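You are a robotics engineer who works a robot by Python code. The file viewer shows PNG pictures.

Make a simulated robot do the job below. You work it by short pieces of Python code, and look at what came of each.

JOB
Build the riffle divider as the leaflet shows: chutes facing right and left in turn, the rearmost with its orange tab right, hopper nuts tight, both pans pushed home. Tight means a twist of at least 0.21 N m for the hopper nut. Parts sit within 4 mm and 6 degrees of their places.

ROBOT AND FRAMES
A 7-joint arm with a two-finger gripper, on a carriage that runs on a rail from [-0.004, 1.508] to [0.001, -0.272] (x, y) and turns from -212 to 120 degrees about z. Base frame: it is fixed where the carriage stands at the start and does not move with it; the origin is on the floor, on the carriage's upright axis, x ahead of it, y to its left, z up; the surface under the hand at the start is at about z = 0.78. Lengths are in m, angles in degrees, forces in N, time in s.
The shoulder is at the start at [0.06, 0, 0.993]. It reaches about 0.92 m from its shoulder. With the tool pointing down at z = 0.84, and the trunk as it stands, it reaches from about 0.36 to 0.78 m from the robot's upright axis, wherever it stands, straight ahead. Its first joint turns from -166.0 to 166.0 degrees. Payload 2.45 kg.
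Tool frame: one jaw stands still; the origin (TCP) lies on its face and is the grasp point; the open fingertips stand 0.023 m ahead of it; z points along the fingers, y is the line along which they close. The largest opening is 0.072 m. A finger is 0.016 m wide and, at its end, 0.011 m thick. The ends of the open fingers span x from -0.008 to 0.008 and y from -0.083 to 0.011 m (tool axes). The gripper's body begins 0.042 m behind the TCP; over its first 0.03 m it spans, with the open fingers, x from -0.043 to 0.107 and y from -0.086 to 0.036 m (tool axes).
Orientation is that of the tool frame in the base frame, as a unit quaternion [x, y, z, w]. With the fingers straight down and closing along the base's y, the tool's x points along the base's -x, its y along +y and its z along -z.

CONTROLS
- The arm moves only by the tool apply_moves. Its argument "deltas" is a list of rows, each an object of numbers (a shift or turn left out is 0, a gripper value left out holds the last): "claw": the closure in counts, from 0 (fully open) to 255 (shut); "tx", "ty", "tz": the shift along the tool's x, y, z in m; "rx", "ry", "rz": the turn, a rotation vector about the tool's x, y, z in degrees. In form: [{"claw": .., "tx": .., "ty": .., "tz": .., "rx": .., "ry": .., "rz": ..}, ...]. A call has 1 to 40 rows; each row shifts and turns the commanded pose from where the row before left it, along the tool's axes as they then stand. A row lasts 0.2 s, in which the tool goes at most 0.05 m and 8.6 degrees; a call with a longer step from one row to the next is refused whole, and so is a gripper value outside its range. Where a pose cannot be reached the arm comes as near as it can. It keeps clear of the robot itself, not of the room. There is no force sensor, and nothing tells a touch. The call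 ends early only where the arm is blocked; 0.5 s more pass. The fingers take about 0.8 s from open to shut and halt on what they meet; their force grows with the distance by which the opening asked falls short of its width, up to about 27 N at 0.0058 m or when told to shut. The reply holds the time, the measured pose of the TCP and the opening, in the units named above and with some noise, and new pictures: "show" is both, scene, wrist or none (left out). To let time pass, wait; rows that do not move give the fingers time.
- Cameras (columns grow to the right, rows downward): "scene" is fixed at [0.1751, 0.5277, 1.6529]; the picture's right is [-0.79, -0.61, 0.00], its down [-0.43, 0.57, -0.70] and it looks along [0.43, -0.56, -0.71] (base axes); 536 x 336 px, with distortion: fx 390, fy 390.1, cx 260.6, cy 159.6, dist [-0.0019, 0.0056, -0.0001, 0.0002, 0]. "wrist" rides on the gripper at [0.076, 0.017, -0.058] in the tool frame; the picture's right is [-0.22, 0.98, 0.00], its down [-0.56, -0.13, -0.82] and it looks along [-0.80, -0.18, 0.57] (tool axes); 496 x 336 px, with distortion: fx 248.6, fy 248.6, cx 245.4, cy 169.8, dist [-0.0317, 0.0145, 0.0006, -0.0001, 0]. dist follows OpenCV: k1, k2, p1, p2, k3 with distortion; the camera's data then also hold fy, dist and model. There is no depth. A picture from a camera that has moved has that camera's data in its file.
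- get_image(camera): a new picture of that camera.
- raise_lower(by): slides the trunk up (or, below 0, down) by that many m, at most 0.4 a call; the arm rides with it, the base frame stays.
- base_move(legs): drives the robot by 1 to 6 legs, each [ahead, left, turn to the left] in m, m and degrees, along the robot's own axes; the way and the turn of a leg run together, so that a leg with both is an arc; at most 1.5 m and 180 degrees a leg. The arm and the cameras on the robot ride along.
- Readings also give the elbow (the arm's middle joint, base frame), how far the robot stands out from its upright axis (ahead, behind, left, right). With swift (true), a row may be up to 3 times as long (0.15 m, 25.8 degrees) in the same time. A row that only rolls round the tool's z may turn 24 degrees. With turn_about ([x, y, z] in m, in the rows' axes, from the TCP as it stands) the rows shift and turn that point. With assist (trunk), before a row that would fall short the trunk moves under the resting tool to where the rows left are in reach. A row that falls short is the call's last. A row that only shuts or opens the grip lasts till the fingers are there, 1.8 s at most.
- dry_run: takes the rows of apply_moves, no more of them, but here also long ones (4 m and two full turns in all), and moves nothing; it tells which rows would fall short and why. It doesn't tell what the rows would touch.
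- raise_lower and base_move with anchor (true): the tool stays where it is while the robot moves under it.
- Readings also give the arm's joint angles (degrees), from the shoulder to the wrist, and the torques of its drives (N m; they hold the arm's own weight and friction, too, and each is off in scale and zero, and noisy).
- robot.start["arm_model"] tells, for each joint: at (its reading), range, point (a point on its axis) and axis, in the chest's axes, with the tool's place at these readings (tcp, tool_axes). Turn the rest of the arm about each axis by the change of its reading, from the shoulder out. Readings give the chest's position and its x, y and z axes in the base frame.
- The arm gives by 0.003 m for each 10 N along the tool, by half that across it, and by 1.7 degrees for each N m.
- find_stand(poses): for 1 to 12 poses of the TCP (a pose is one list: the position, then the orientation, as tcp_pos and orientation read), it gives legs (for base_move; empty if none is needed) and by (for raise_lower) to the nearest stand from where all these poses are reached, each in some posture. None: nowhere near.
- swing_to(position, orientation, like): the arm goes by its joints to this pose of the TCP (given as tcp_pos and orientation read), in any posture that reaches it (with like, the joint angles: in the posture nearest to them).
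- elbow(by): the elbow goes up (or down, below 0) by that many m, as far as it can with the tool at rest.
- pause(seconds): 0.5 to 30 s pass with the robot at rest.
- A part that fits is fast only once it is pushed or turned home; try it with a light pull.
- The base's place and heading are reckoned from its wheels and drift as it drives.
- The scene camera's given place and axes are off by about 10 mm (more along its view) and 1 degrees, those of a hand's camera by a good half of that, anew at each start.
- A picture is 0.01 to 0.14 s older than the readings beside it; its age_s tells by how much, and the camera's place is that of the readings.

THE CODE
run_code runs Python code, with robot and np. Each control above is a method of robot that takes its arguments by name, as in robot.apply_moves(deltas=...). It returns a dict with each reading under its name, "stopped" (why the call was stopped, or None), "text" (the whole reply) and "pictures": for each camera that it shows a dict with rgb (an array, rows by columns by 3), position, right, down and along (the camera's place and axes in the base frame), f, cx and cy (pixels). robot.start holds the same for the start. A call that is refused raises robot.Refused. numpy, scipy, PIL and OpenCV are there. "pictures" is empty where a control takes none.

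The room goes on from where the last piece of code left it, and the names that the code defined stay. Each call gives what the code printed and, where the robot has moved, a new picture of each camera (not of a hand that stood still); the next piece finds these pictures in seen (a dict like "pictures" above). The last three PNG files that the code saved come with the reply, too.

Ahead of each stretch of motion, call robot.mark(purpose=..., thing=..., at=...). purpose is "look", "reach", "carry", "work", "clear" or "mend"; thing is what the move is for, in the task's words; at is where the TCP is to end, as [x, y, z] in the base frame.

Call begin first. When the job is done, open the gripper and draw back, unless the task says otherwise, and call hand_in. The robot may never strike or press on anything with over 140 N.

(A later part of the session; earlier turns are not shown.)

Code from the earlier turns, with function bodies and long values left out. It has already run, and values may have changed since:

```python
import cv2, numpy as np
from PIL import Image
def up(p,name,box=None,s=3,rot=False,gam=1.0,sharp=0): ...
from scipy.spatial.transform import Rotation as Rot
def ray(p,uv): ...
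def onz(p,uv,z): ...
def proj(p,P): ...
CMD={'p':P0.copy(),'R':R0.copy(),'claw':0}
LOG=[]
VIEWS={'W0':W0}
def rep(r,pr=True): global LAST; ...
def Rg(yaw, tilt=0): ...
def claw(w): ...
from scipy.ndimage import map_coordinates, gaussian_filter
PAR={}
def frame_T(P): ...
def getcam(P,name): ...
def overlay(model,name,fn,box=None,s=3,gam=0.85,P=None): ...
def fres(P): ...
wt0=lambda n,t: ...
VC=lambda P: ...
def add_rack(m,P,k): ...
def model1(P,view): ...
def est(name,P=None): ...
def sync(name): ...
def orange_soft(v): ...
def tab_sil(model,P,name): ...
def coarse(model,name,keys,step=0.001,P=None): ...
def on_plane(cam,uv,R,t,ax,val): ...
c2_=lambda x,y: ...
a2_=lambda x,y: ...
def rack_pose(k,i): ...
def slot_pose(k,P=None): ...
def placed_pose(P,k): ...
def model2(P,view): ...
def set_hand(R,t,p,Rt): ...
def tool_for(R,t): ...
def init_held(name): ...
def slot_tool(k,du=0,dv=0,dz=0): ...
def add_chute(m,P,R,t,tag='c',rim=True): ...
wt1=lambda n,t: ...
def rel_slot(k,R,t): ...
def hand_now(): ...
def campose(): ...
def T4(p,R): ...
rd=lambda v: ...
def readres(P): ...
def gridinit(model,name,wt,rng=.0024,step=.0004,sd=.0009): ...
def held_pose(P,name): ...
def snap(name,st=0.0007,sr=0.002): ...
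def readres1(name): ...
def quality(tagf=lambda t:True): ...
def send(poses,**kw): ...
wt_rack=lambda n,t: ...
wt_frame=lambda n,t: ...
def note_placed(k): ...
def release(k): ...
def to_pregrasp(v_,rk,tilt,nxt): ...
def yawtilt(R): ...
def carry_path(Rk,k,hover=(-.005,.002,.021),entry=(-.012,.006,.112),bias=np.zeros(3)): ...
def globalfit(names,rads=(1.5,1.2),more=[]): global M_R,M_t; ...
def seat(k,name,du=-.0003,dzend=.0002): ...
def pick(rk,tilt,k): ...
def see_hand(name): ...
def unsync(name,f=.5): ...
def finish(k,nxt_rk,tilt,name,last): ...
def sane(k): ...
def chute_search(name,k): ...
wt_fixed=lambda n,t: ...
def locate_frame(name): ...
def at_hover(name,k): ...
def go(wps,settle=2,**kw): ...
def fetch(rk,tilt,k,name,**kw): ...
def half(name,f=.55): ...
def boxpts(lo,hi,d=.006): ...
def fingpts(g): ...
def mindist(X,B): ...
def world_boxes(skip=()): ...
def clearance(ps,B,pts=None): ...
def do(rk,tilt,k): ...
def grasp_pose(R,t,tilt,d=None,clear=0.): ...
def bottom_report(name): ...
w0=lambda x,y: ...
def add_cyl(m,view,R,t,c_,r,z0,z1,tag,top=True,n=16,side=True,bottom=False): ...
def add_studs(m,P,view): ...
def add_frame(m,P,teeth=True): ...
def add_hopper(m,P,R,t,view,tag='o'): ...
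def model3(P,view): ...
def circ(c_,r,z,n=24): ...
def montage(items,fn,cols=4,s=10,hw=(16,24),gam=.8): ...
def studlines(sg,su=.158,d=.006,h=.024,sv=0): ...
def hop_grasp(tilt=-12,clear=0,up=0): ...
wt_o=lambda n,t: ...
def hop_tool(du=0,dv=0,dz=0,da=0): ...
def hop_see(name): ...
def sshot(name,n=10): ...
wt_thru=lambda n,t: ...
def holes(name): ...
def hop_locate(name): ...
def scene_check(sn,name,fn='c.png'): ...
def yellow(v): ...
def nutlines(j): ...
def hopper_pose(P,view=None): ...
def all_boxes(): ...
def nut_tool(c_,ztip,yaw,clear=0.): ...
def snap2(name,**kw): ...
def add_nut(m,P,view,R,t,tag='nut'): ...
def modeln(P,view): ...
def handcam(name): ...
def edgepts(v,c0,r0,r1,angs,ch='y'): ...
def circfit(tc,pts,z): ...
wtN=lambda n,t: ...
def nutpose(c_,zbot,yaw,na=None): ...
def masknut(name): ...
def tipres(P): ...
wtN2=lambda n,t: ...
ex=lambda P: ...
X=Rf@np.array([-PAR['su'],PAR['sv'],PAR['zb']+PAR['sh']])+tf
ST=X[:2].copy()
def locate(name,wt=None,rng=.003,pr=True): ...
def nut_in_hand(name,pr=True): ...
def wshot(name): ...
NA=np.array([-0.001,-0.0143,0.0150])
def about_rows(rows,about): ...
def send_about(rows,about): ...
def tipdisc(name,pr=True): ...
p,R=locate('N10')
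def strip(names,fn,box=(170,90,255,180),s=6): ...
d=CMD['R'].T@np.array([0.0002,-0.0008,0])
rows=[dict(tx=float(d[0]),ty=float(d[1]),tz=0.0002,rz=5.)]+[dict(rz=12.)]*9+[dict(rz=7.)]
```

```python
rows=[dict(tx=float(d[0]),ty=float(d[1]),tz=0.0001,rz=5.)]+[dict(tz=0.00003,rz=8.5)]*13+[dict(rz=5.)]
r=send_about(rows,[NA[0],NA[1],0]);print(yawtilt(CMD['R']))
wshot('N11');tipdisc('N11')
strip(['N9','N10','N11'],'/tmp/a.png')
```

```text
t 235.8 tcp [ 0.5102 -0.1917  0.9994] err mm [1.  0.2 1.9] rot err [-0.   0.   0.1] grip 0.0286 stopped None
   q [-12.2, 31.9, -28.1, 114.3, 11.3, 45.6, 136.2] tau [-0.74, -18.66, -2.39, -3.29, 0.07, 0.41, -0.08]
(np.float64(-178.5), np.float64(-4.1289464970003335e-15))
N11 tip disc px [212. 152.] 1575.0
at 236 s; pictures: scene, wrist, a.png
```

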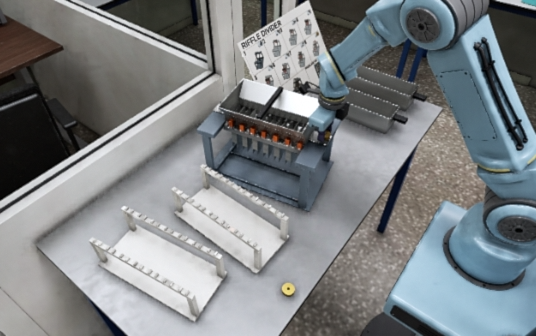

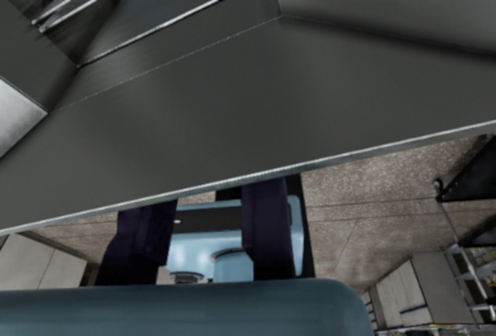

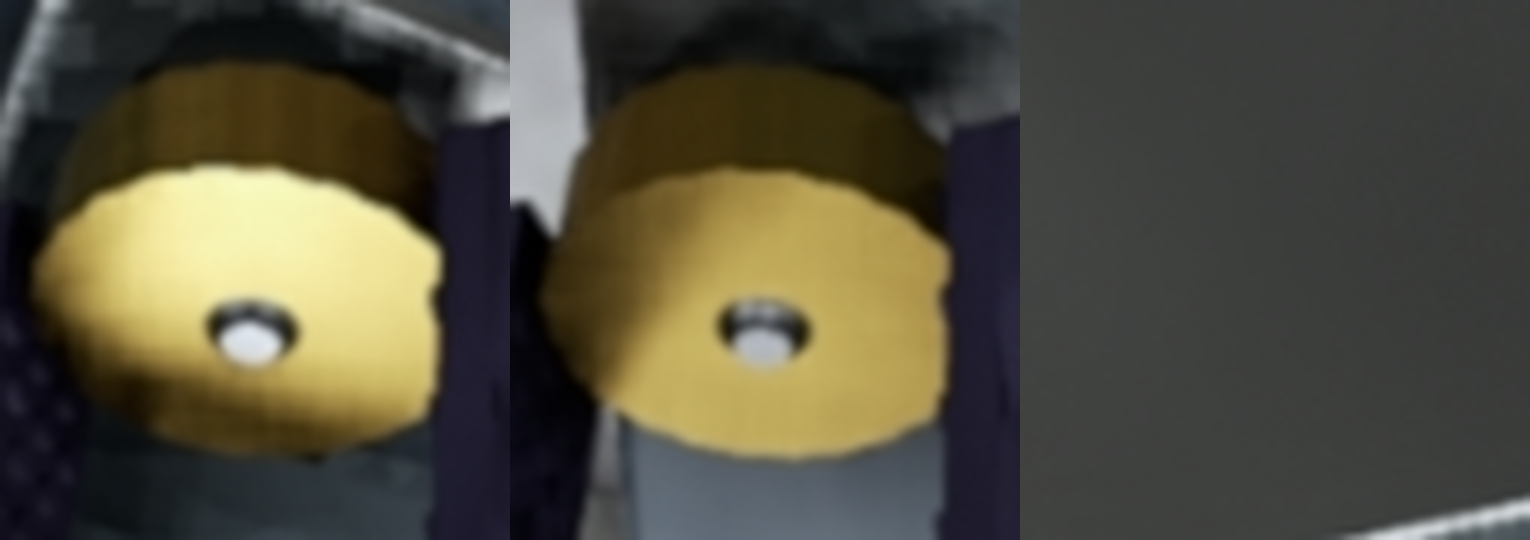

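```python
def axis_now(na=None):
    na=NA if na is None else na
    return CMD['p']+CMD['R']@np.array([na[0],na[1],0])
def ring(c_,z,yaw,off=0.,na=None):
    na=NA if na is None else na
    R=Rg(yaw);q=np.array([c_[0],c_[1],z])-R@np.array([na[0],na[1]-off,0]);return q,R
def ramp(total,step=8.5):
    n=int(np.ceil((abs(total)-step)/step))+2;w=np.ones(n);w[0]=w[-1]=.5;return np.cumsum(w)/w.sum()*total
GR=claw(0.022);OP=claw(0.037)
def regrip(c_,z0,y0,y1,z1,off=0.0035):
    ps=[(*ring(c_,z0,y0),OP),(*ring(c_,(z0+z1)/2,y0,off),OP)]
    ps+=[(*ring(c_,z1,y0+a,off),OP) for a in ramp(y1-y0)]
    ps+=[(*ring(c_,z1,y1,0.0006),OP)]*2+[(*ring(c_,z1,y1,0.0006),GR),(*ring(c_,z1,y1),GR)]
    return ps
def stroke(c_,z0,y0,y1,pitch=0.0013,step=8.5):
    return [(*ring(c_,z0+a/360*pitch,y0+a),GR) for a in ramp(y1-y0,step)]
AX=axis_now();print(AX,ST)
zc=CMD['p'][2]
ps=regrip(AX,zc,-178.5,170,zc+0.001)
cl=clearance([(a,b_,claw(.037)) for a,b_,c_ in ps],all_boxes());print(len(ps),min(c[0] for c in cl),min(c[1] for c in cl))
k=[i for i,(a,b_,c_) in enumerate(ps) if abs(yawtilt(b_)[0]-50)<4.5][0];print(k)
robot.mark(purpose='work',thing='front hopper nut',at=[float(x) for x in ps[-1][0]])
send(ps[:k+1])
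wshot('N12');up(VIEWS['N12'],'/tmp/a.png',box=(130,60,310,220),s=6)
rest=ps[k+1:]
```

```text
[ 0.5078 -0.1776  0.9975] [ 0.5078 -0.1772]
48 8 7
28
t 242.3 tcp [ 0.4948 -0.1659  0.9999] err mm [0.6 0.3 1.4] rot err [-0.26  0.01  0.28] grip 0.0366 stopped None
   q [30.5, 30.9, 32.2, 117.9, -38.1, 44.6, -39.3] tau [-0.42, -19.65, 2.34, -4.84, 0.1, -0.14, 0.01]
at 242 s; pictures: scene, wrist, a.png
```

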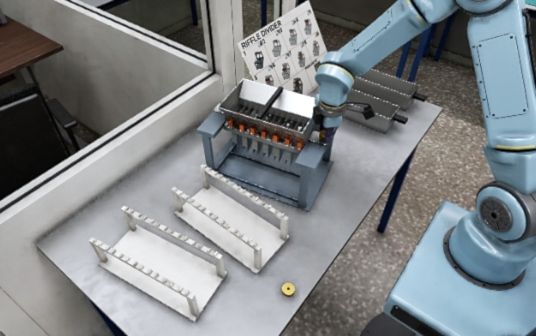

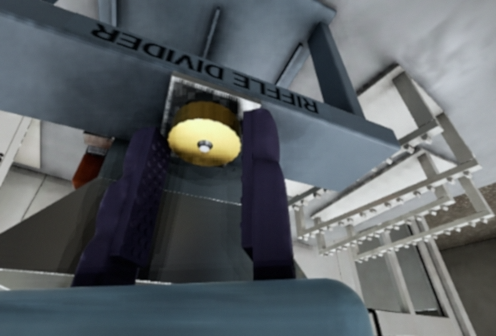

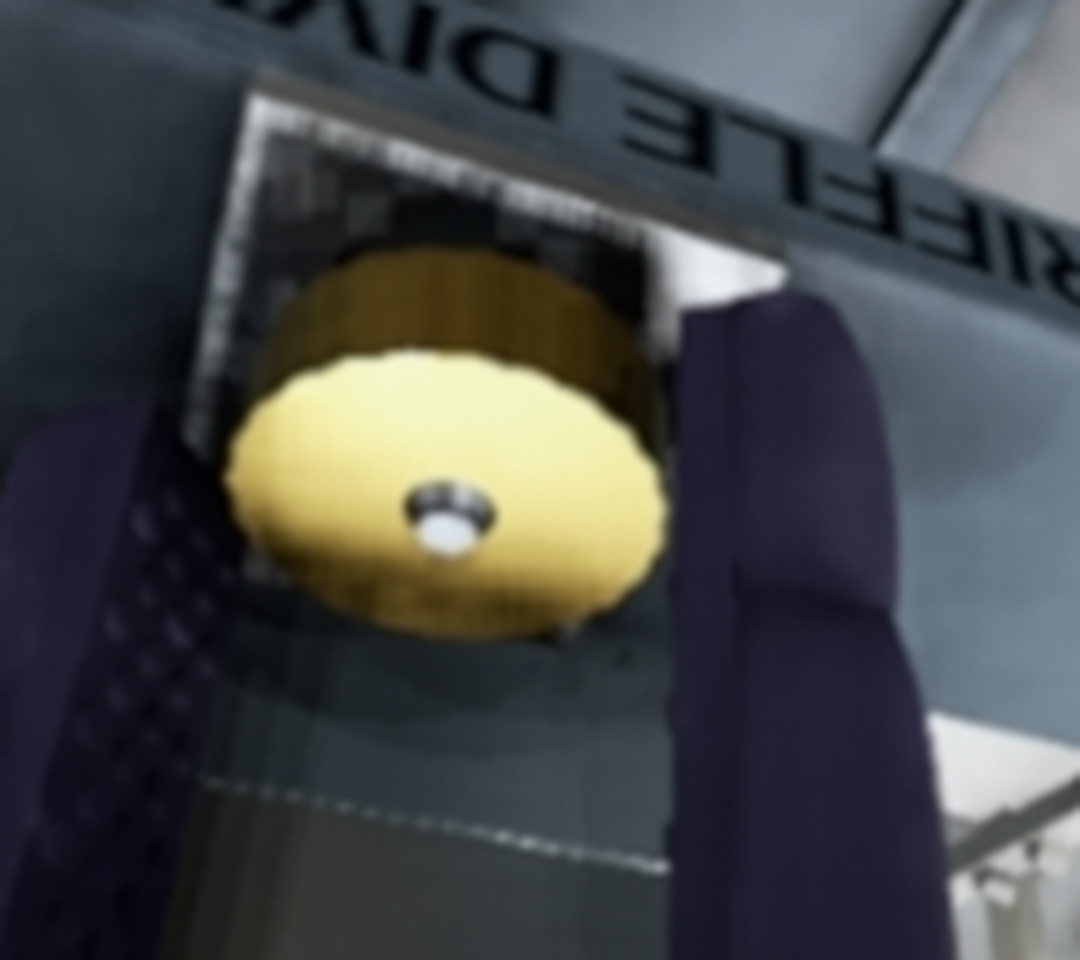

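```python
send(rest)
z=CMD['p'][2];y=170
for y1 in (50,-10,-70,-130,-190):
    ps=stroke(AX,z,y,y1,pitch=0.0015);r=send(ps);z=CMD['p'][2];y=y1
    if abs(r['joint torques'][6])>0.2: break
print('yaw',y)
wshot('N13');up(VIEWS['N13'],'/tmp/a.png',box=(130,60,310,220),s=6)
```

```text
t 246.9 tcp [ 0.5066 -0.1929  1.0006] err mm [ 0.3 -1.   2.1] rot err [-0.33  0.14  0.24] grip 0.0288 stopped None
   q [48.4, 41.2, 55.6, 114.8, -61.6, 57.7, -151.9] tau [-0.56, -19.51, 4.91, -4.82, 0.11, -0.09, -0.06]
t 250.4 tcp [ 0.4971 -0.1695  1.0004] err mm [ 0.9 -0.3  2.4] rot err [0.21 0.1  0.16] grip 0.0288 stopped None
   q [31.1, 31.2, 32.4, 117.3, -37.8, 44.9, -43.3] tau [-0.01, -18.99, 1.31, -4.95, -0.08, 0.29, -0.01]
t 252.7 tcp [ 0.5107 -0.1632  1.0003] err mm [1.4 0.2 2.5] rot err [ 0.23 -0.02  0.02] grip 0.0288 stopped None
   q [19.1, 29.9, 17.9, 114.9, -25.5, 43.4, 6.8] tau [0.37, -21.09, 0.4, -4.48, -0.11, 0.9, 0.04]
t 254.8 tcp [ 0.522  -0.1725  1.    ] err mm [ 1.1 -0.7  2.5] rot err [-0.2  -0.28 -0.05] grip 0.0288 stopped None
   q [8.1, 30.0, 2.5, 112.6, -13.4, 43.2, 54.8] tau [-0.19, -20.1, -0.44, -3.68, 0.1, 0.72, -0.01]
t 256.9 tcp [ 0.5199 -0.1869  0.9996] err mm [ 0.5 -0.8  2.3] rot err [ 0.   0.  -0.1] grip 0.0288 stopped None
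   q [-1.8, 30.6, -13.0, 112.5, -0.8, 44.1, 100.8] tau [-0.4, -22.09, -2.12, -4.92, -0.13, 0.38, -0.01]
t 259.2 tcp [ 0.5069 -0.1925  0.9992] err mm [ 0.6 -0.6  2.2] rot err [0.02 0.23 0.24] grip 0.0288 stopped None
   q [-14.6, 32.2, -31.3, 114.9, 13.4, 46.2, 145.2] tau [-1.31, -20.36, -2.73, -4.91, 0.2, 0.52, -0.05]
yaw -190
at 259 s; pictures: scene, wrist, a.png
```

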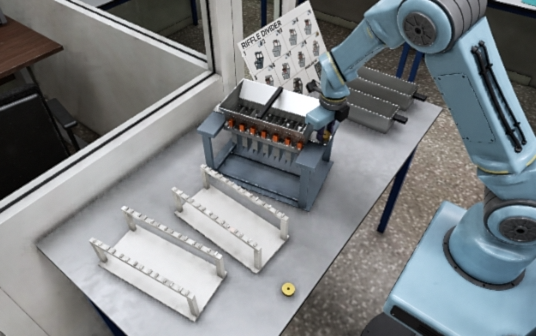

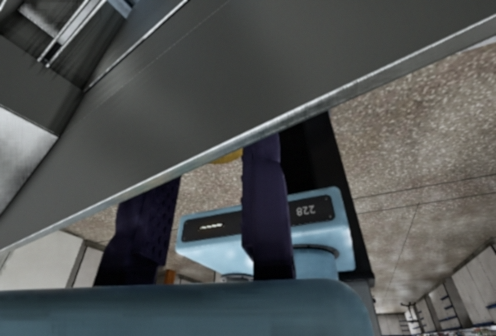

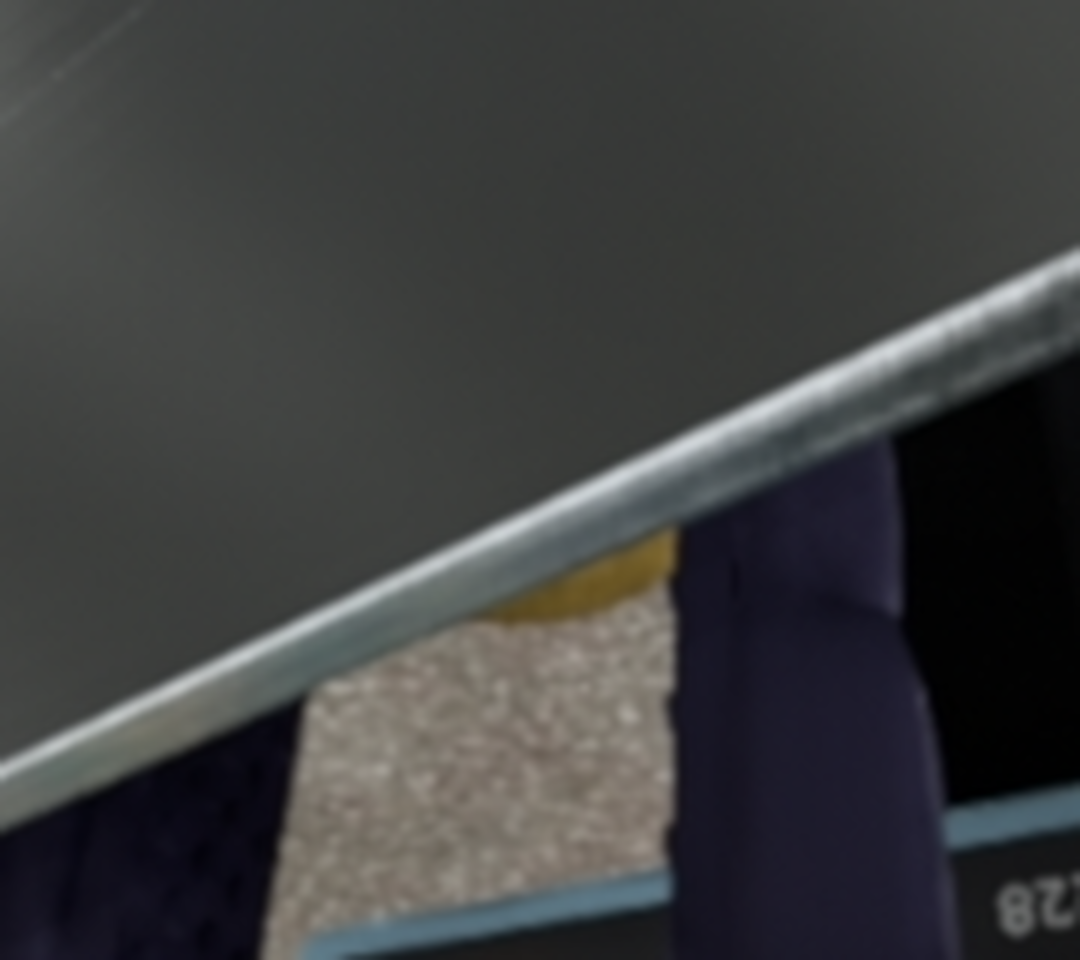

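```python
AX=AX+np.array([0.0003,-0.0003,0])*0
ps=regrip(AX,z,-190,60,z+0.0003)
send(ps[:-4])
wshot('N14');up(VIEWS['N14'],'/tmp/a.png',box=(130,60,310,220),s=6)
rest=ps[-4:]
strip(['N9','N12','N14'],'/tmp/b.png',box=(185,125,230,170),s=11)
```

```text
t 266.5 tcp [ 0.4912 -0.1689  1.0001] err mm [-0.7  0.7  2.8] rot err [-0.47  0.13  0.41] grip 0.0367 stopped None
   q [33.1, 31.4, 35.4, 118.3, -41.1, 45.6, -50.5] tau [-0.12, -18.92, 2.24, -5.05, 0.06, -0.2, 0.04]
at 266 s; pictures: scene, wrist, a.png, b.png
```

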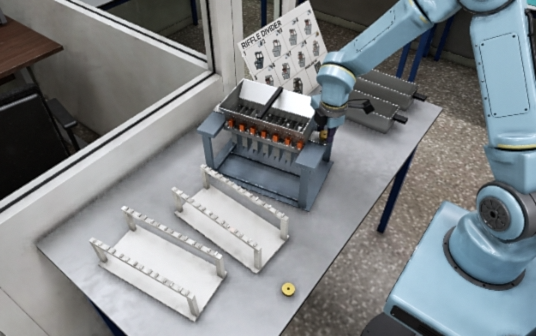

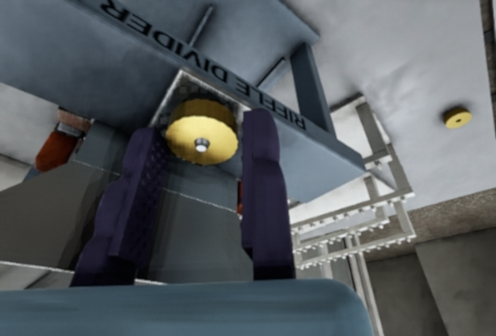

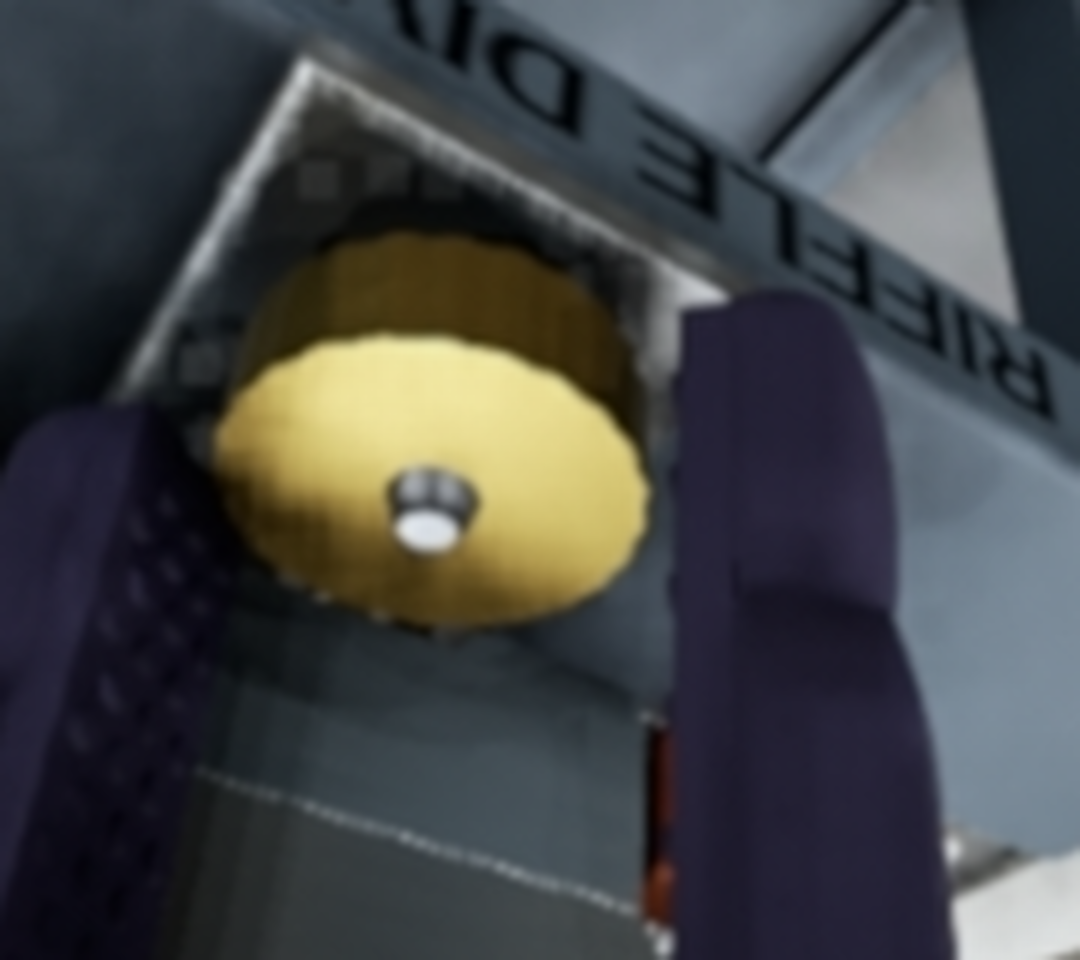

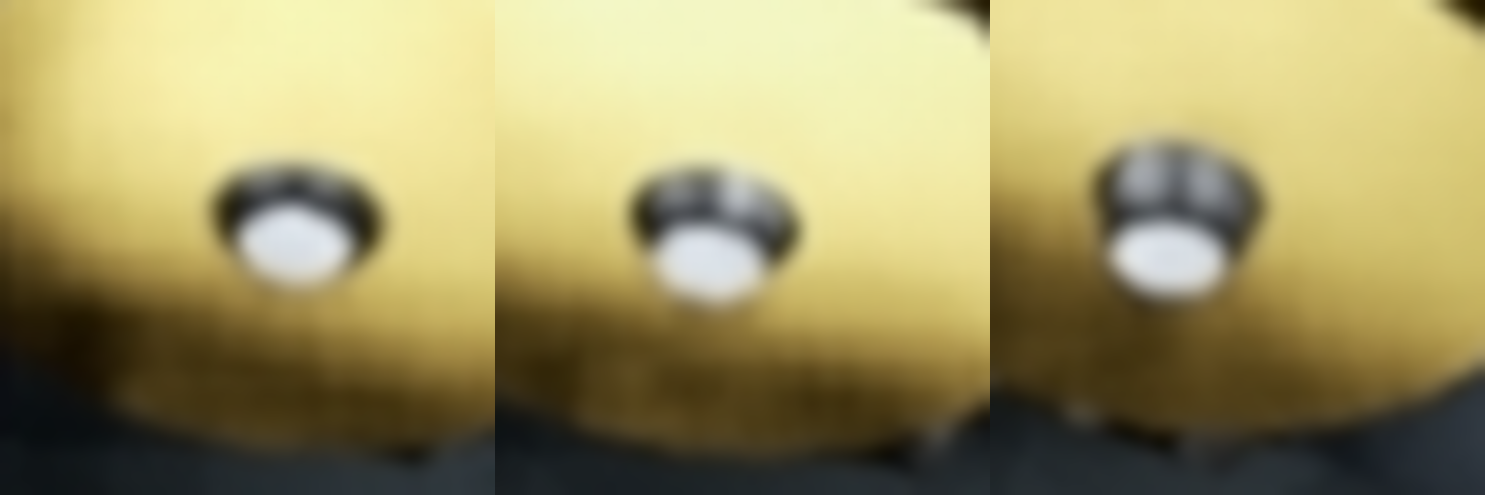

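```python
p,R=locate('N14');print('tip in tool',R.T@(X-p),'seen-cmd',p-CMD['p'],p)
z=CMD['p'][2]
ps=[(*ring(AX,z,60+a,0.0035),OP) for a in ramp(115)]
ps+=[(*ring(AX,z,175,0.0006),OP)]*2+[(*ring(AX,z,175,0.0006),GR),(*ring(AX,z,175),GR)]
send(ps)
y=175
for y1 in (100,25,-50,-125,-200):
    ps=stroke(AX,z,y,y1,pitch=0.0012);r=send(ps);z=CMD['p'][2];y=y1
    if abs(r['joint torques'][6])>0.17: break
print('yaw',y)
wshot('N15');up(VIEWS['N15'],'/tmp/a.png',box=(130,60,310,220),s=6)
```

```text
[('N14', 158, 0.23)]
tip in tool [-0.0007 -0.0182  0.0152] seen-cmd [-0.0003  0.0009  0.0027] [ 0.4917 -0.1687  1.0001]
t 271.3 tcp [ 0.5074 -0.1924  1.0004] err mm [-0.2 -0.4  3.1] rot err [ 0.11 -0.12 -0.04] grip 0.0289 stopped None
   q [49.5, 42.3, 57.3, 114.8, -63.1, 58.6, -156.1] tau [-0.3, -19.55, 4.9, -4.72, 0.05, -0.02, -0.01]
t 273.8 tcp [ 0.493  -0.1798  1.0013] err mm [-0.9  1.3  4.2] rot err [ 0.09 -0.07 -0.18] grip 0.0289 stopped None
   q [41.4, 34.8, 45.0, 117.7, -49.6, 49.2, -85.8] tau [0.53, -20.02, 2.92, -4.71, 0.19, 0.36, 0.03]
t 276.1 tcp [ 0.5015 -0.1637  0.9992] err mm [0.6 1.4 2.4] rot err [-0.06 -0.25  0.07] grip 0.0289 stopped None
   q [26.2, 30.3, 26.9, 116.7, -33.3, 43.5, -21.2] tau [-0.3, -18.97, 1.07, -3.08, 0.24, 1.07, 0.06]
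t 278.6 tcp [ 0.5195 -0.1672  0.9993] err mm [1.3 0.5 2.7] rot err [-0.3  -0.37 -0.21] grip 0.0289 stopped None
   q [11.9, 29.8, 8.1, 113.3, -18.2, 42.8, 40.0] tau [-1.26, -20.44, 0.75, -2.94, 0.43, 1.11, 0.07]
t 280.9 tcp [ 0.5207 -0.1862  0.9996] err mm [ 0.6 -1.2  3.3] rot err [-0.15 -0.21 -0.33] grip 0.0289 stopped None
   q [-1.2, 30.5, -12.0, 112.5, -1.7, 43.8, 97.2] tau [-1.41, -21.19, -1.03, -5.3, 0.22, 0.73, -0.07]
t 283.2 tcp [ 0.5034 -0.1911  1.0001] err mm [-0.5  0.3  4. ] rot err [-0.21  0.15 -0.15] grip 0.0289 stopped None
   q [-16.4, 32.4, -33.5, 115.5, 15.1, 46.3, 153.8] tau [-0.6, -20.33, -3.78, -5.29, 0.12, 0.36, 0.0]
yaw -200
at 283 s; pictures: scene, wrist, a.png
```

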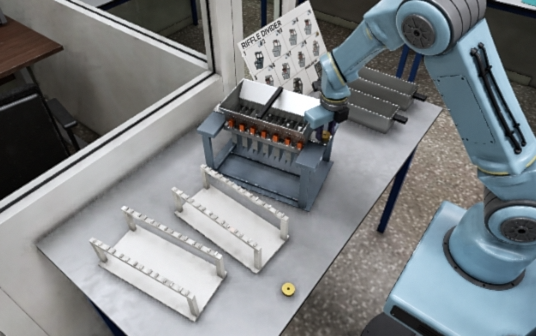

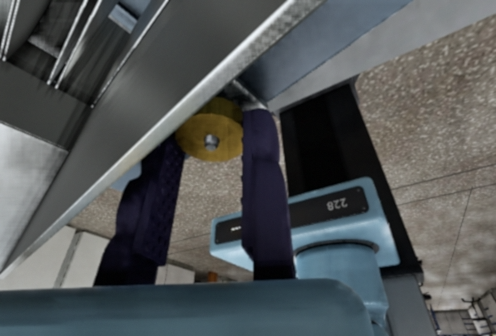

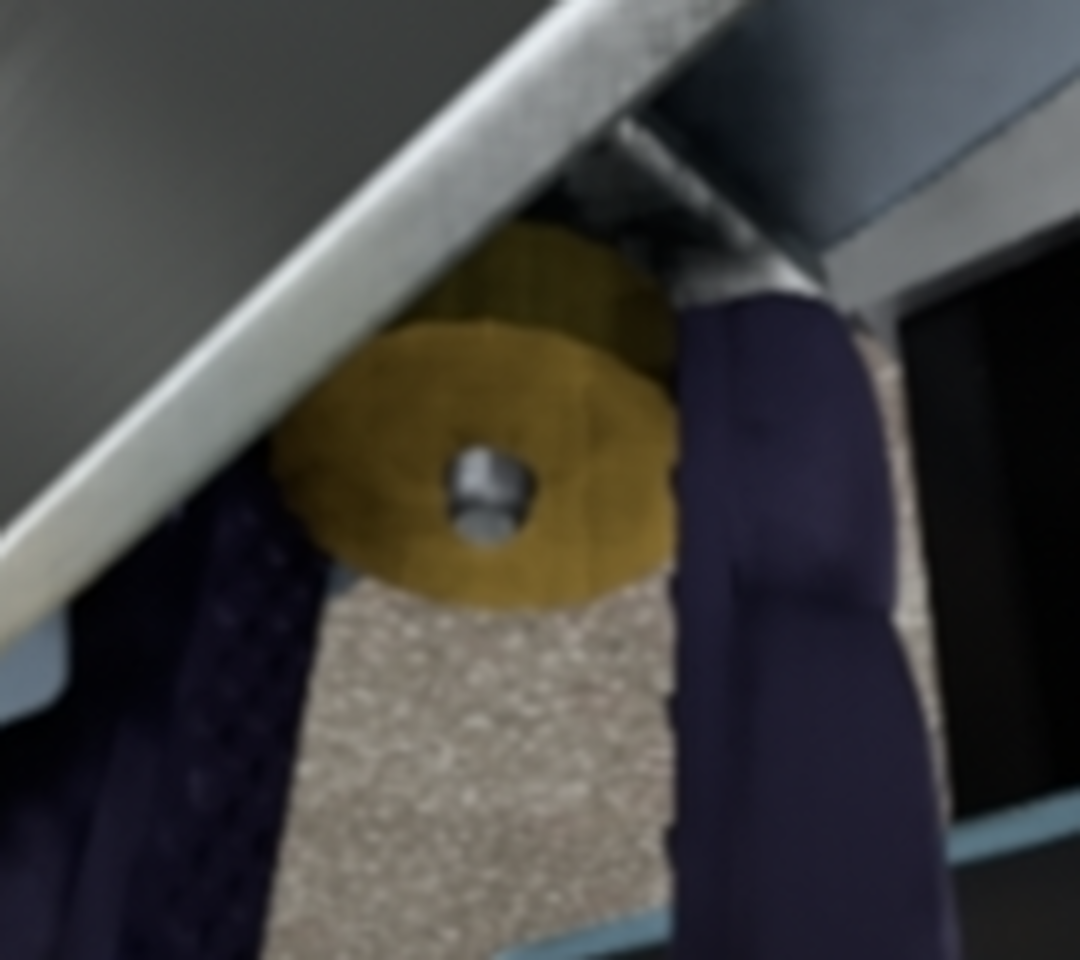

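```python
strip(['N8','N12','N14','N15'],'/tmp/b.png',box=(190,125,225,165),s=11)
p,R=locate('N15');print('tip in tool',R.T@(X-p),'seen-cmd',p-CMD['p'],p)
print([ (l['time'],round(l['chest position'][2],4),l['trunk travel left (down, up)']) for l in LOG[-22:]])
def nutfit(name,c0,rmax=42,show=None):
    v=VIEWS[name];im=gaussian_filter(v['rgb'].astype(np.float32),(.5,.5,0));return im
overlay(model3,'N15','/tmp/a.png',s=2)
```

```text
[('N15', 104, 0.52)]
tip in tool [ 0.0003 -0.0155  0.0149] seen-cmd [-0.0017 -0.0001  0.0037] [ 0.5022 -0.1915  0.9998]
[(223.4, 1.0833, [-0.566, 0.024]), (224.3, 1.0833, [-0.566, 0.024]), (225.0, 1.0834, [-0.566, 0.024]), (225.7, 1.0833, [-0.566, 0.024]), (226.4, 1.0834, [-0.566, 0.024]), (229.4, 1.0829, [-0.566, 0.024]), (232.6, 1.0843, [-0.566, 0.024]), (235.8, 1.0832, [-0.566, 0.024]), (242.3, 1.0835, [-0.566, 0.024]), (246.9, 1.0831, [-0.566, 0.024]), (250.4, 1.0836, [-0.566, 0.024]), (252.7, 1.0833, [-0.566, 0.024]), (254.8, 1.0837, [-0.566, 0.024]), (256.9, 1.0831, [-0.566, 0.024]), (259.2, 1.0831, [-0.566, 0.024]), (266.5, 1.083, [-0.566, 0.024]), (271.3, 1.0832, [-0.566, 0.024]), (273.8, 1.0835, [-0.566, 0.024]), (276.1, 1.0835, [-0.566, 0.024]), (278.6, 1.0837, [-0.566, 0.024]), (280.9, 1.0836, [-0.566, 0.024]), (283.2, 1.083, [-0.566, 0.024])]
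at 283 s; pictures: b.png, a.png
```

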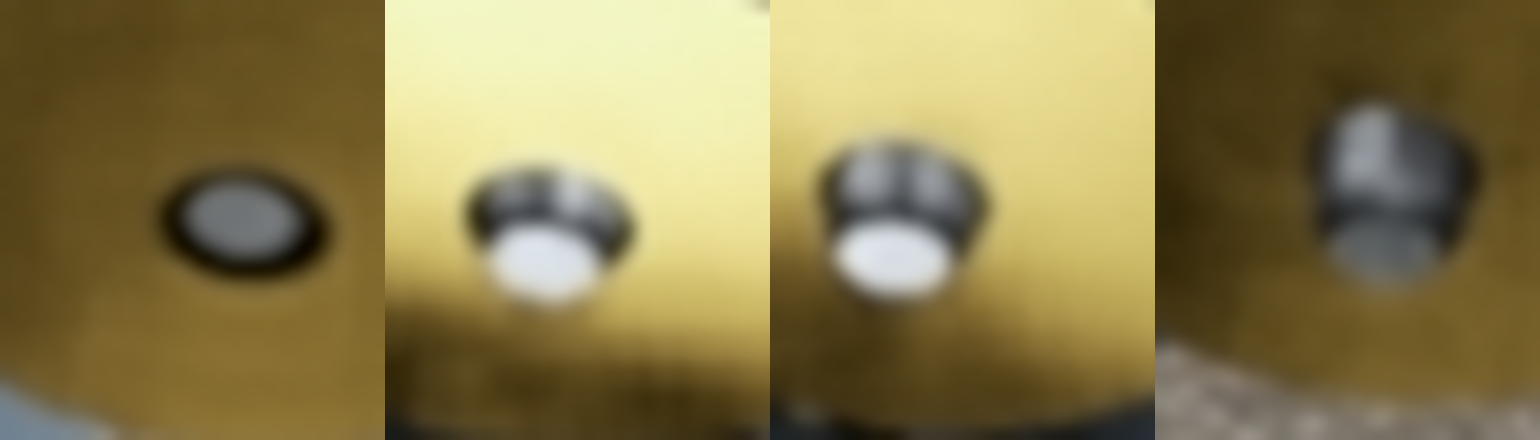

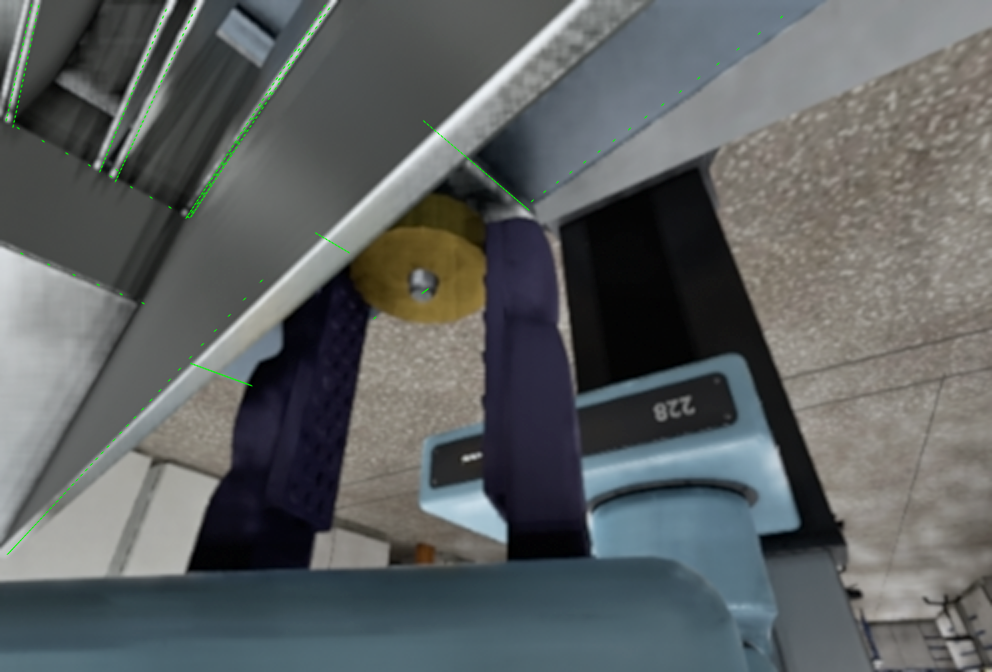

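```python
Rf,tf=frame_T(PAR)
def rimz(name,us,uu):
    C=getcam(PAR,name);o=Rf.T@(C['position']-tf);out=[]
    for u in us:
        d=Rf.T@ray(C,np.array(u,float)).reshape(3);t=(uu-o[0])/d[0];q=o+t*d;out.append(np.round([q[1],q[2]-PAR['zb']],4))
    print(name,'cam',np.round(o-[0,0,PAR['zb']],4),out)
rimz('N15',[(130+740/6,60+5/6),(130+270/6,60+430/6),(130,60+830/6)],-0.1212)
rimz('N15',[(130+560/6,60+5/6),(130+200/6,60+340/6),(130,60+540/6)],-0.1197)
rimz('N13',[(130+1080/6,60+340/6),(130+450/6,60+620/6),(130,60+830/6)],-0.1212)
rimz('N11',[(496,128),(245,184),(0,236)],-0.1212)
for n in('N4','N5'): print(n,Rf.T@(getcam(PAR,n)['position']-tf)-[0,0,PAR['zb']])
print(PAR['hh'],PAR['bz2'])
```

```text
N15 cam [-0.1145 -0.0659  0.0914] [array([-0.06  ,  0.0767]), array([-0.051 ,  0.0768]), array([-0.0448,  0.0807])]
N15 cam [-0.1145 -0.0659  0.0914] [array([-0.0589,  0.0771]), array([-0.0516,  0.0765]), array([-0.0455,  0.0764])]
N13 cam [-0.102  -0.0577  0.0902] [array([-0.053 ,  0.0703]), array([-0.038 ,  0.0703]), array([-0.0214,  0.0705])]
N11 cam [-0.0927 -0.0447  0.0912] [array([-0.0625,  0.072 ]), array([-0.0325,  0.072 ]), array([0.029 , 0.0714])]
N4 [-0.1256 -0.0754  0.125 ]
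N5 [-0.1243 -0.0726  0.1083]
0.07025787912006051 0.07865589576252109
at 283 s; pictures: none, as the robot has not moved
```

```python
CMD['p'][2]=0.9997;z=0.9997
ps=regrip(AX,z,-200,150,0.9968)
send(ps[:-2]);wshot('N16')
p,R=locate('N16');print('tip in tool',R.T@(X-p),'seen-cmd',p-CMD['p'],p)
send(ps[-2:]);z=CMD['p'][2]
y=150
for y1 in (100,50,0,-50,-100,-150,-200):
    ps=stroke(AX,z,y,y1,pitch=0.0012);r=send(ps);z=CMD['p'][2];y=y1
    wshot('N17_%d'%(y1+200))
    if abs(r['joint torques'][6])>0.17: break
print('yaw',y)
wshot('N17');strip(['N15','N16','N17'],'/tmp/a.png')
```

```text
t 292.1 tcp [ 0.491  -0.1857  0.9987] err mm [-0.8 -0.3  1.9] rot err [ 0.06  0.1  -0.17] grip 0.0369 stopped None
   q [43.3, 35.6, 46.7, 118.0, -51.6, 49.9, -97.4] tau [-0.75, -18.75, 3.83, -4.91, 0.08, -0.22, -0.01]
t 293.8 tcp [ 0.5004 -0.1914  0.9974] err mm [-0.9 -0.4  0.6] rot err [-0.08  0.14 -0.13] grip 0.0369 stopped None
   q [47.5, 39.7, 53.4, 116.1, -59.2, 55.0, -131.9] tau [-1.06, -19.12, 4.64, -5.53, 0.15, -0.11, 0.02]
[('N16', 120, 0.2)]
tip in tool [-0.     -0.0157  0.0126] seen-cmd [-0.0013  0.0003  0.0007] [ 0.5    -0.1907  0.9975]
t 295.0 tcp [ 0.502  -0.1913  0.9979] err mm [ 0.4 -0.8  1.1] rot err [-0.11  0.03 -0.13] grip 0.0287 stopped None
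   q [47.3, 39.8, 53.3, 116.1, -59.2, 55.1, -131.8] tau [-0.39, -18.95, 4.46, -4.79, 0.07, -0.02, -0.02]
t 296.7 tcp [ 0.4935 -0.1805  0.9978] err mm [-0.4  0.6  1.2] rot err [ 0.    0.   -0.18] grip 0.0287 stopped None
   q [41.1, 35.2, 44.7, 117.7, -50.1, 49.1, -85.3] tau [-0.82, -19.13, 3.37, -4.62, 0.18, 0.14, -0.01]
t 298.7 tcp [ 0.4975 -0.1694  0.9982] err mm [ 1.3 -0.2  1.7] rot err [ 0.06  0.15 -0.2 ] grip 0.0287 stopped None
   q [32.3, 32.0, 34.2, 117.4, -40.0, 45.1, -40.8] tau [-0.24, -18.68, 2.23, -3.43, 0.16, 0.68, 0.02]
t 300.5 tcp [ 0.5082 -0.1631  0.9984] err mm [1.4 0.2 2.1] rot err [-0.11  0.   -0.11] grip 0.0287 stopped None
   q [21.5, 30.4, 21.2, 115.5, -29.0, 43.2, 0.6] tau [-1.53, -19.35, 1.74, -2.76, 0.42, 1.08, 0.07]
t 302.2 tcp [ 0.5203 -0.1683  0.9973] err mm [ 2.1 -0.6  1.2] rot err [-0.05 -0.1  -0.16] grip 0.0287 stopped None
   q [12.8, 30.2, 9.2, 113.3, -19.0, 42.9, 40.6] tau [0.03, -20.48, 0.25, -3.31, 0.25, 0.94, 0.06]
t 303.9 tcp [ 0.522  -0.18    0.9979] err mm [-0.1 -0.9  1.9] rot err [-0.26 -0.22  0.18] grip 0.0284 stopped None
   q [3.3, 30.4, -5.0, 112.4, -7.4, 43.2, 78.1] tau [-1.88, -21.71, 0.43, -3.94, 0.47, 0.88, -0.01]
t 305.6 tcp [ 0.5158 -0.1893  0.9967] err mm [-0.1  0.2  0.9] rot err [-0.22 -0.06 -0.34] grip 0.0284 stopped None
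   q [-5.3, 31.1, -18.1, 113.2, 3.4, 44.0, 116.9] tau [-2.47, -21.34, -0.72, -6.19, 0.61, 0.44, 0.01]
t 307.3 tcp [ 0.503  -0.1901  0.9978] err mm [-0.9  1.3  2.2] rot err [-0.38 -0.17 -0.39] grip 0.0284 stopped None
   q [-15.5, 32.3, -32.0, 115.8, 14.7, 45.1, 155.4] tau [-1.27, -20.61, -2.69, -4.85, 0.26, 0.51, -0.07]
yaw -200
at 307 s; pictures: scene, wrist, a.png
```

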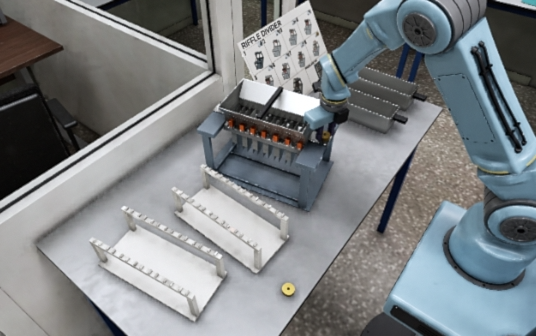

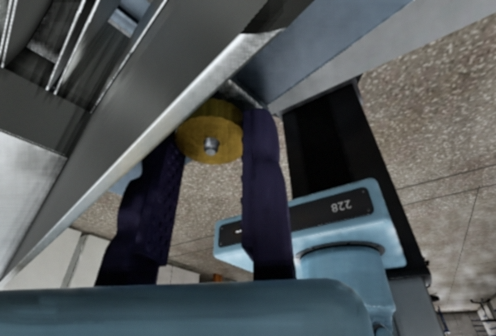

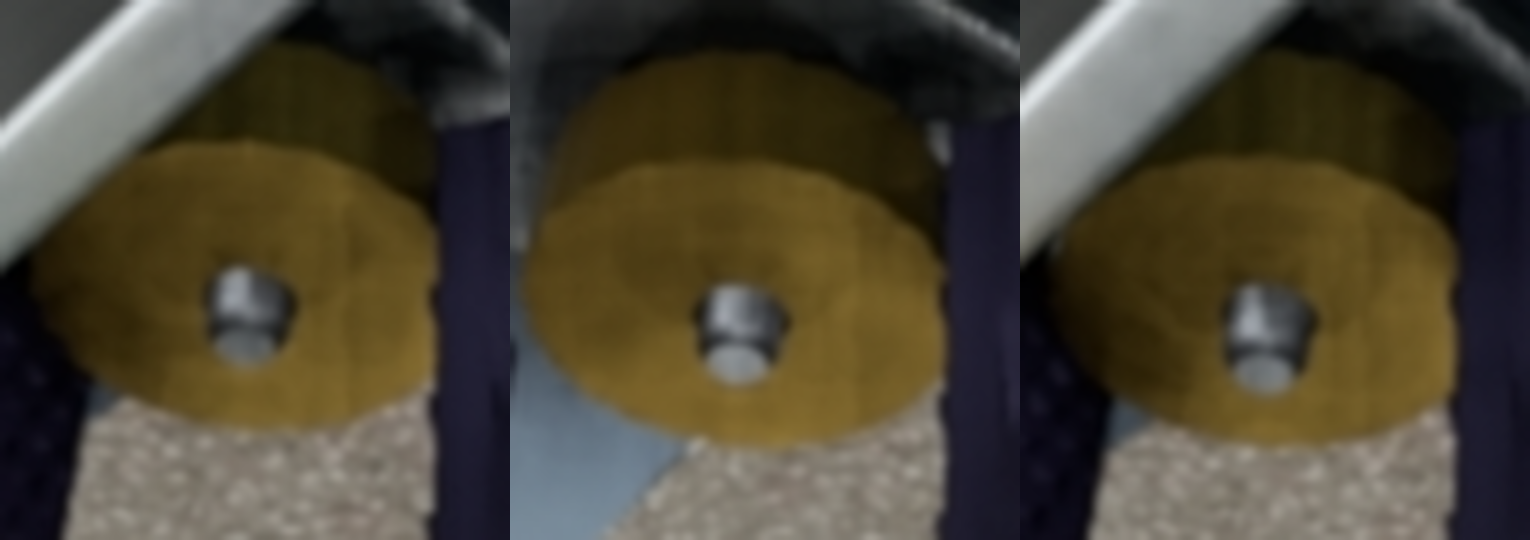

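```python
nms=['N16']+['N17_%d'%k for k in(300,250,200,150,100,50,0)]
box=(196,130,228,162);s=12
T=[cv2.resize(VIEWS[n]['rgb'][box[1]:box[3],box[0]:box[2]],None,fx=s,fy=s,interpolation=cv2.INTER_LANCZOS4) for n in nms]
Image.fromarray(np.vstack([np.hstack(T[:4]),np.hstack(T[4:])])).save('/tmp/a.png')
box=(160,70,270,180);s=4
T=[(255*(cv2.resize(VIEWS[n]['rgb'][box[1]:box[3],box[0]:box[2]],None,fx=s,fy=s,interpolation=cv2.INTER_LANCZOS4)/255.)**.7).astype(np.uint8) for n in nms]
Image.fromarray(np.vstack([np.hstack(T[:4]),np.hstack(T[4:])])).save('/tmp/b.png')
```

```text
at 307 s; pictures: a.png, b.png
```

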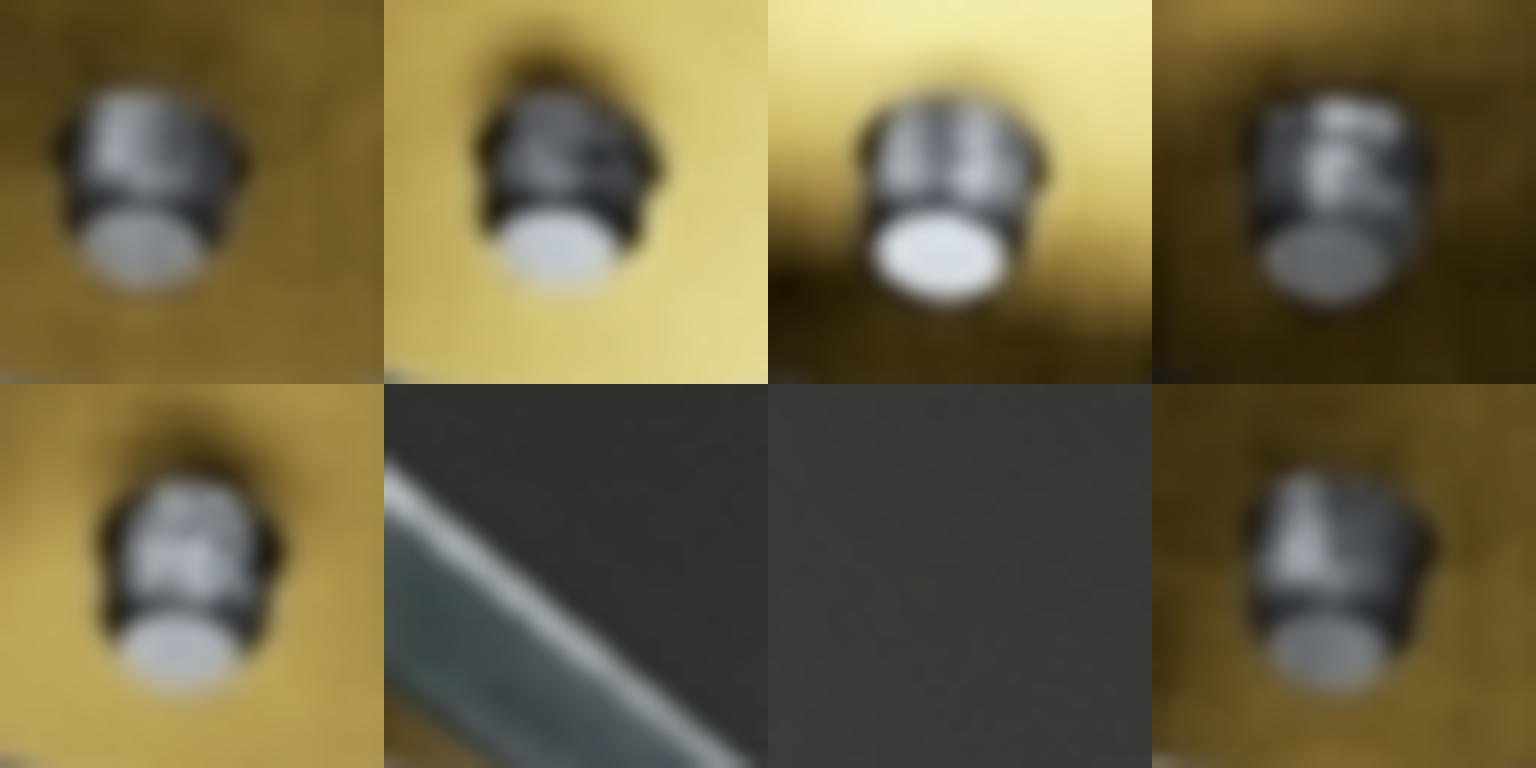

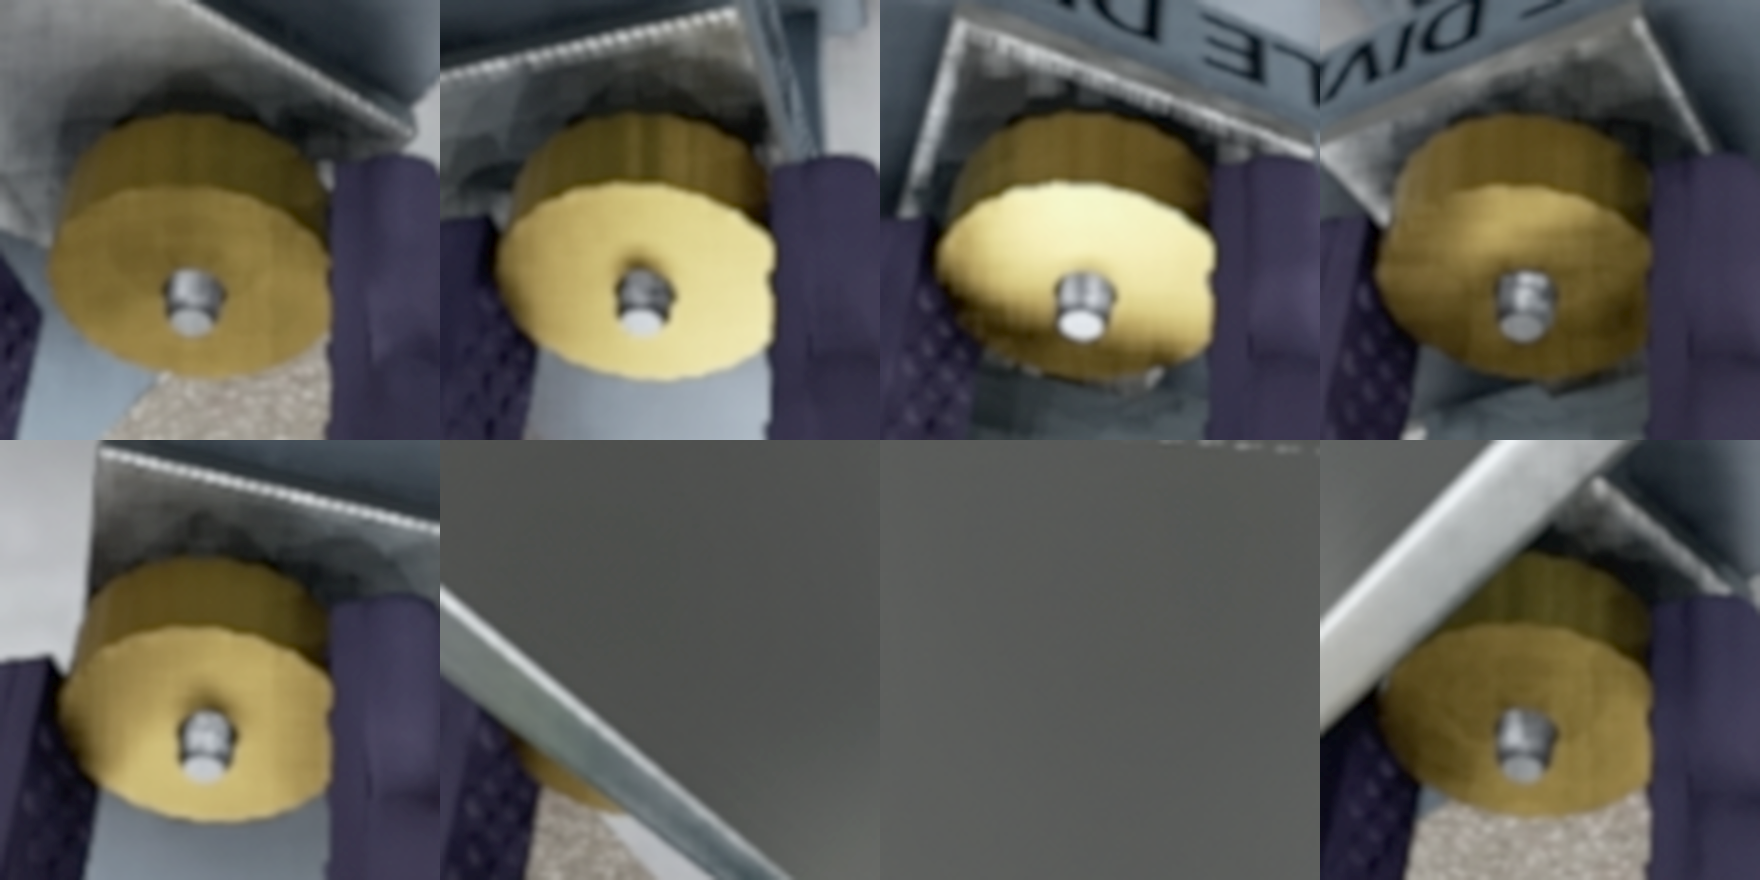

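```python
from scipy import ndimage as ni
def nutmeas(name,c0=(211,143),dbg=None):
    v=VIEWS[name];im=v['rgb'].astype(np.float32);tc=handcam(name)
    g=gaussian_filter(np.log(im+8),(.6,.6,0))
    # tip disc: grey, low saturation blob near the centre
    x0,y0=int(c0[0])-16,int(c0[1])-8;b=cv2.resize(im[y0:y0+28,x0:x0+32],None,fx=10,fy=10,interpolation=cv2.INTER_CUBIC)
    bl=b[...,2];best=None
    for cy in np.arange(80,240,2):
        for cx in np.arange(100,220,2):
            a=np.linspace(0,2*np.pi,24,endpoint=False)
            f=lambda k:bl[np.clip((cy+k*35*np.sin(a)+k*4*np.cos(a)).astype(int),0,279),np.clip((cx+k*54*np.cos(a)).astype(int),0,319)]
            sc=np.median(f(.75)-f(1.25))+.5*np.mean(f(.75)-f(1.25))-np.std(np.r_[f(.3),f(.6)])
            if best is None or sc>best[0]:best=(sc,cx,cy)
    ud=np.array([(best[1]+.5)/10-.5+x0,(best[2]+.5)/10-.5+y0])
    # rim of the top face
    c=np.array([ud[0]+.3,ud[1]-9.]);P=[]
    def rim(q,z):
        a=np.radians(np.r_[np.arange(-50,51,5),np.arange(130,231,5)]);return np.c_[q[0]+.0152*np.cos(a),q[1]+.0152*np.sin(a),np.full(len(a),z)]
    z=0.017;best=None;gy,gx=np.gradient(g,axis=(0,1));G=np.sqrt((gy**2+gx**2).sum(2))
    q0=onz(tc,c,z).reshape(3)
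    for dx in np.arange(-.004,.0041,.0001):
        for dy in np.arange(-.001,.0011,.0002):
            u=proj(tc,rim(q0+[dx,dy,0],z));sc=np.sqrt(map_coordinates(G,[u[:,1],u[:,0]],order=1)).sum()
            if best is None or sc>best[0]:best=(sc,q0+[dx,dy,0])
    un=proj(tc,best[1][None])[0]
    return ud,un
for n in ['N12','N14','N15','N16']+['N17_%d'%k for k in(300,250,200,150,0)]:
    ud,un=nutmeas(n,(204,145) if n in('N12','N14') else (211,143));print(n,np.round(ud,2),np.round(un,2),'protr px',round(ud[1]-un[1],2))
```

```text
N12 [204.15 148.35] [204.59 144.13] protr px 4.22
N14 [200.55 147.95] [202.09 142.12] protr px 5.83
N15 [210.35 147.35] [212.57 140.25] protr px 7.1
N16 [207.35 150.15] [208.36 142.53] protr px 7.62
N17_300 [210.15 150.35] [211.36 142.2 ] protr px 8.15
N17_250 [209.95 150.95] [210.7  141.88] protr px 9.07
N17_200 [209.95 151.35] [209.88 142.57] protr px 8.78
N17_150 [211.15 144.15] [212.27 141.83] protr px 2.32
N17_0 [210.15 151.95] [210.51 142.12] protr px 9.83
at 307 s; pictures: none, as the robot has not moved
```

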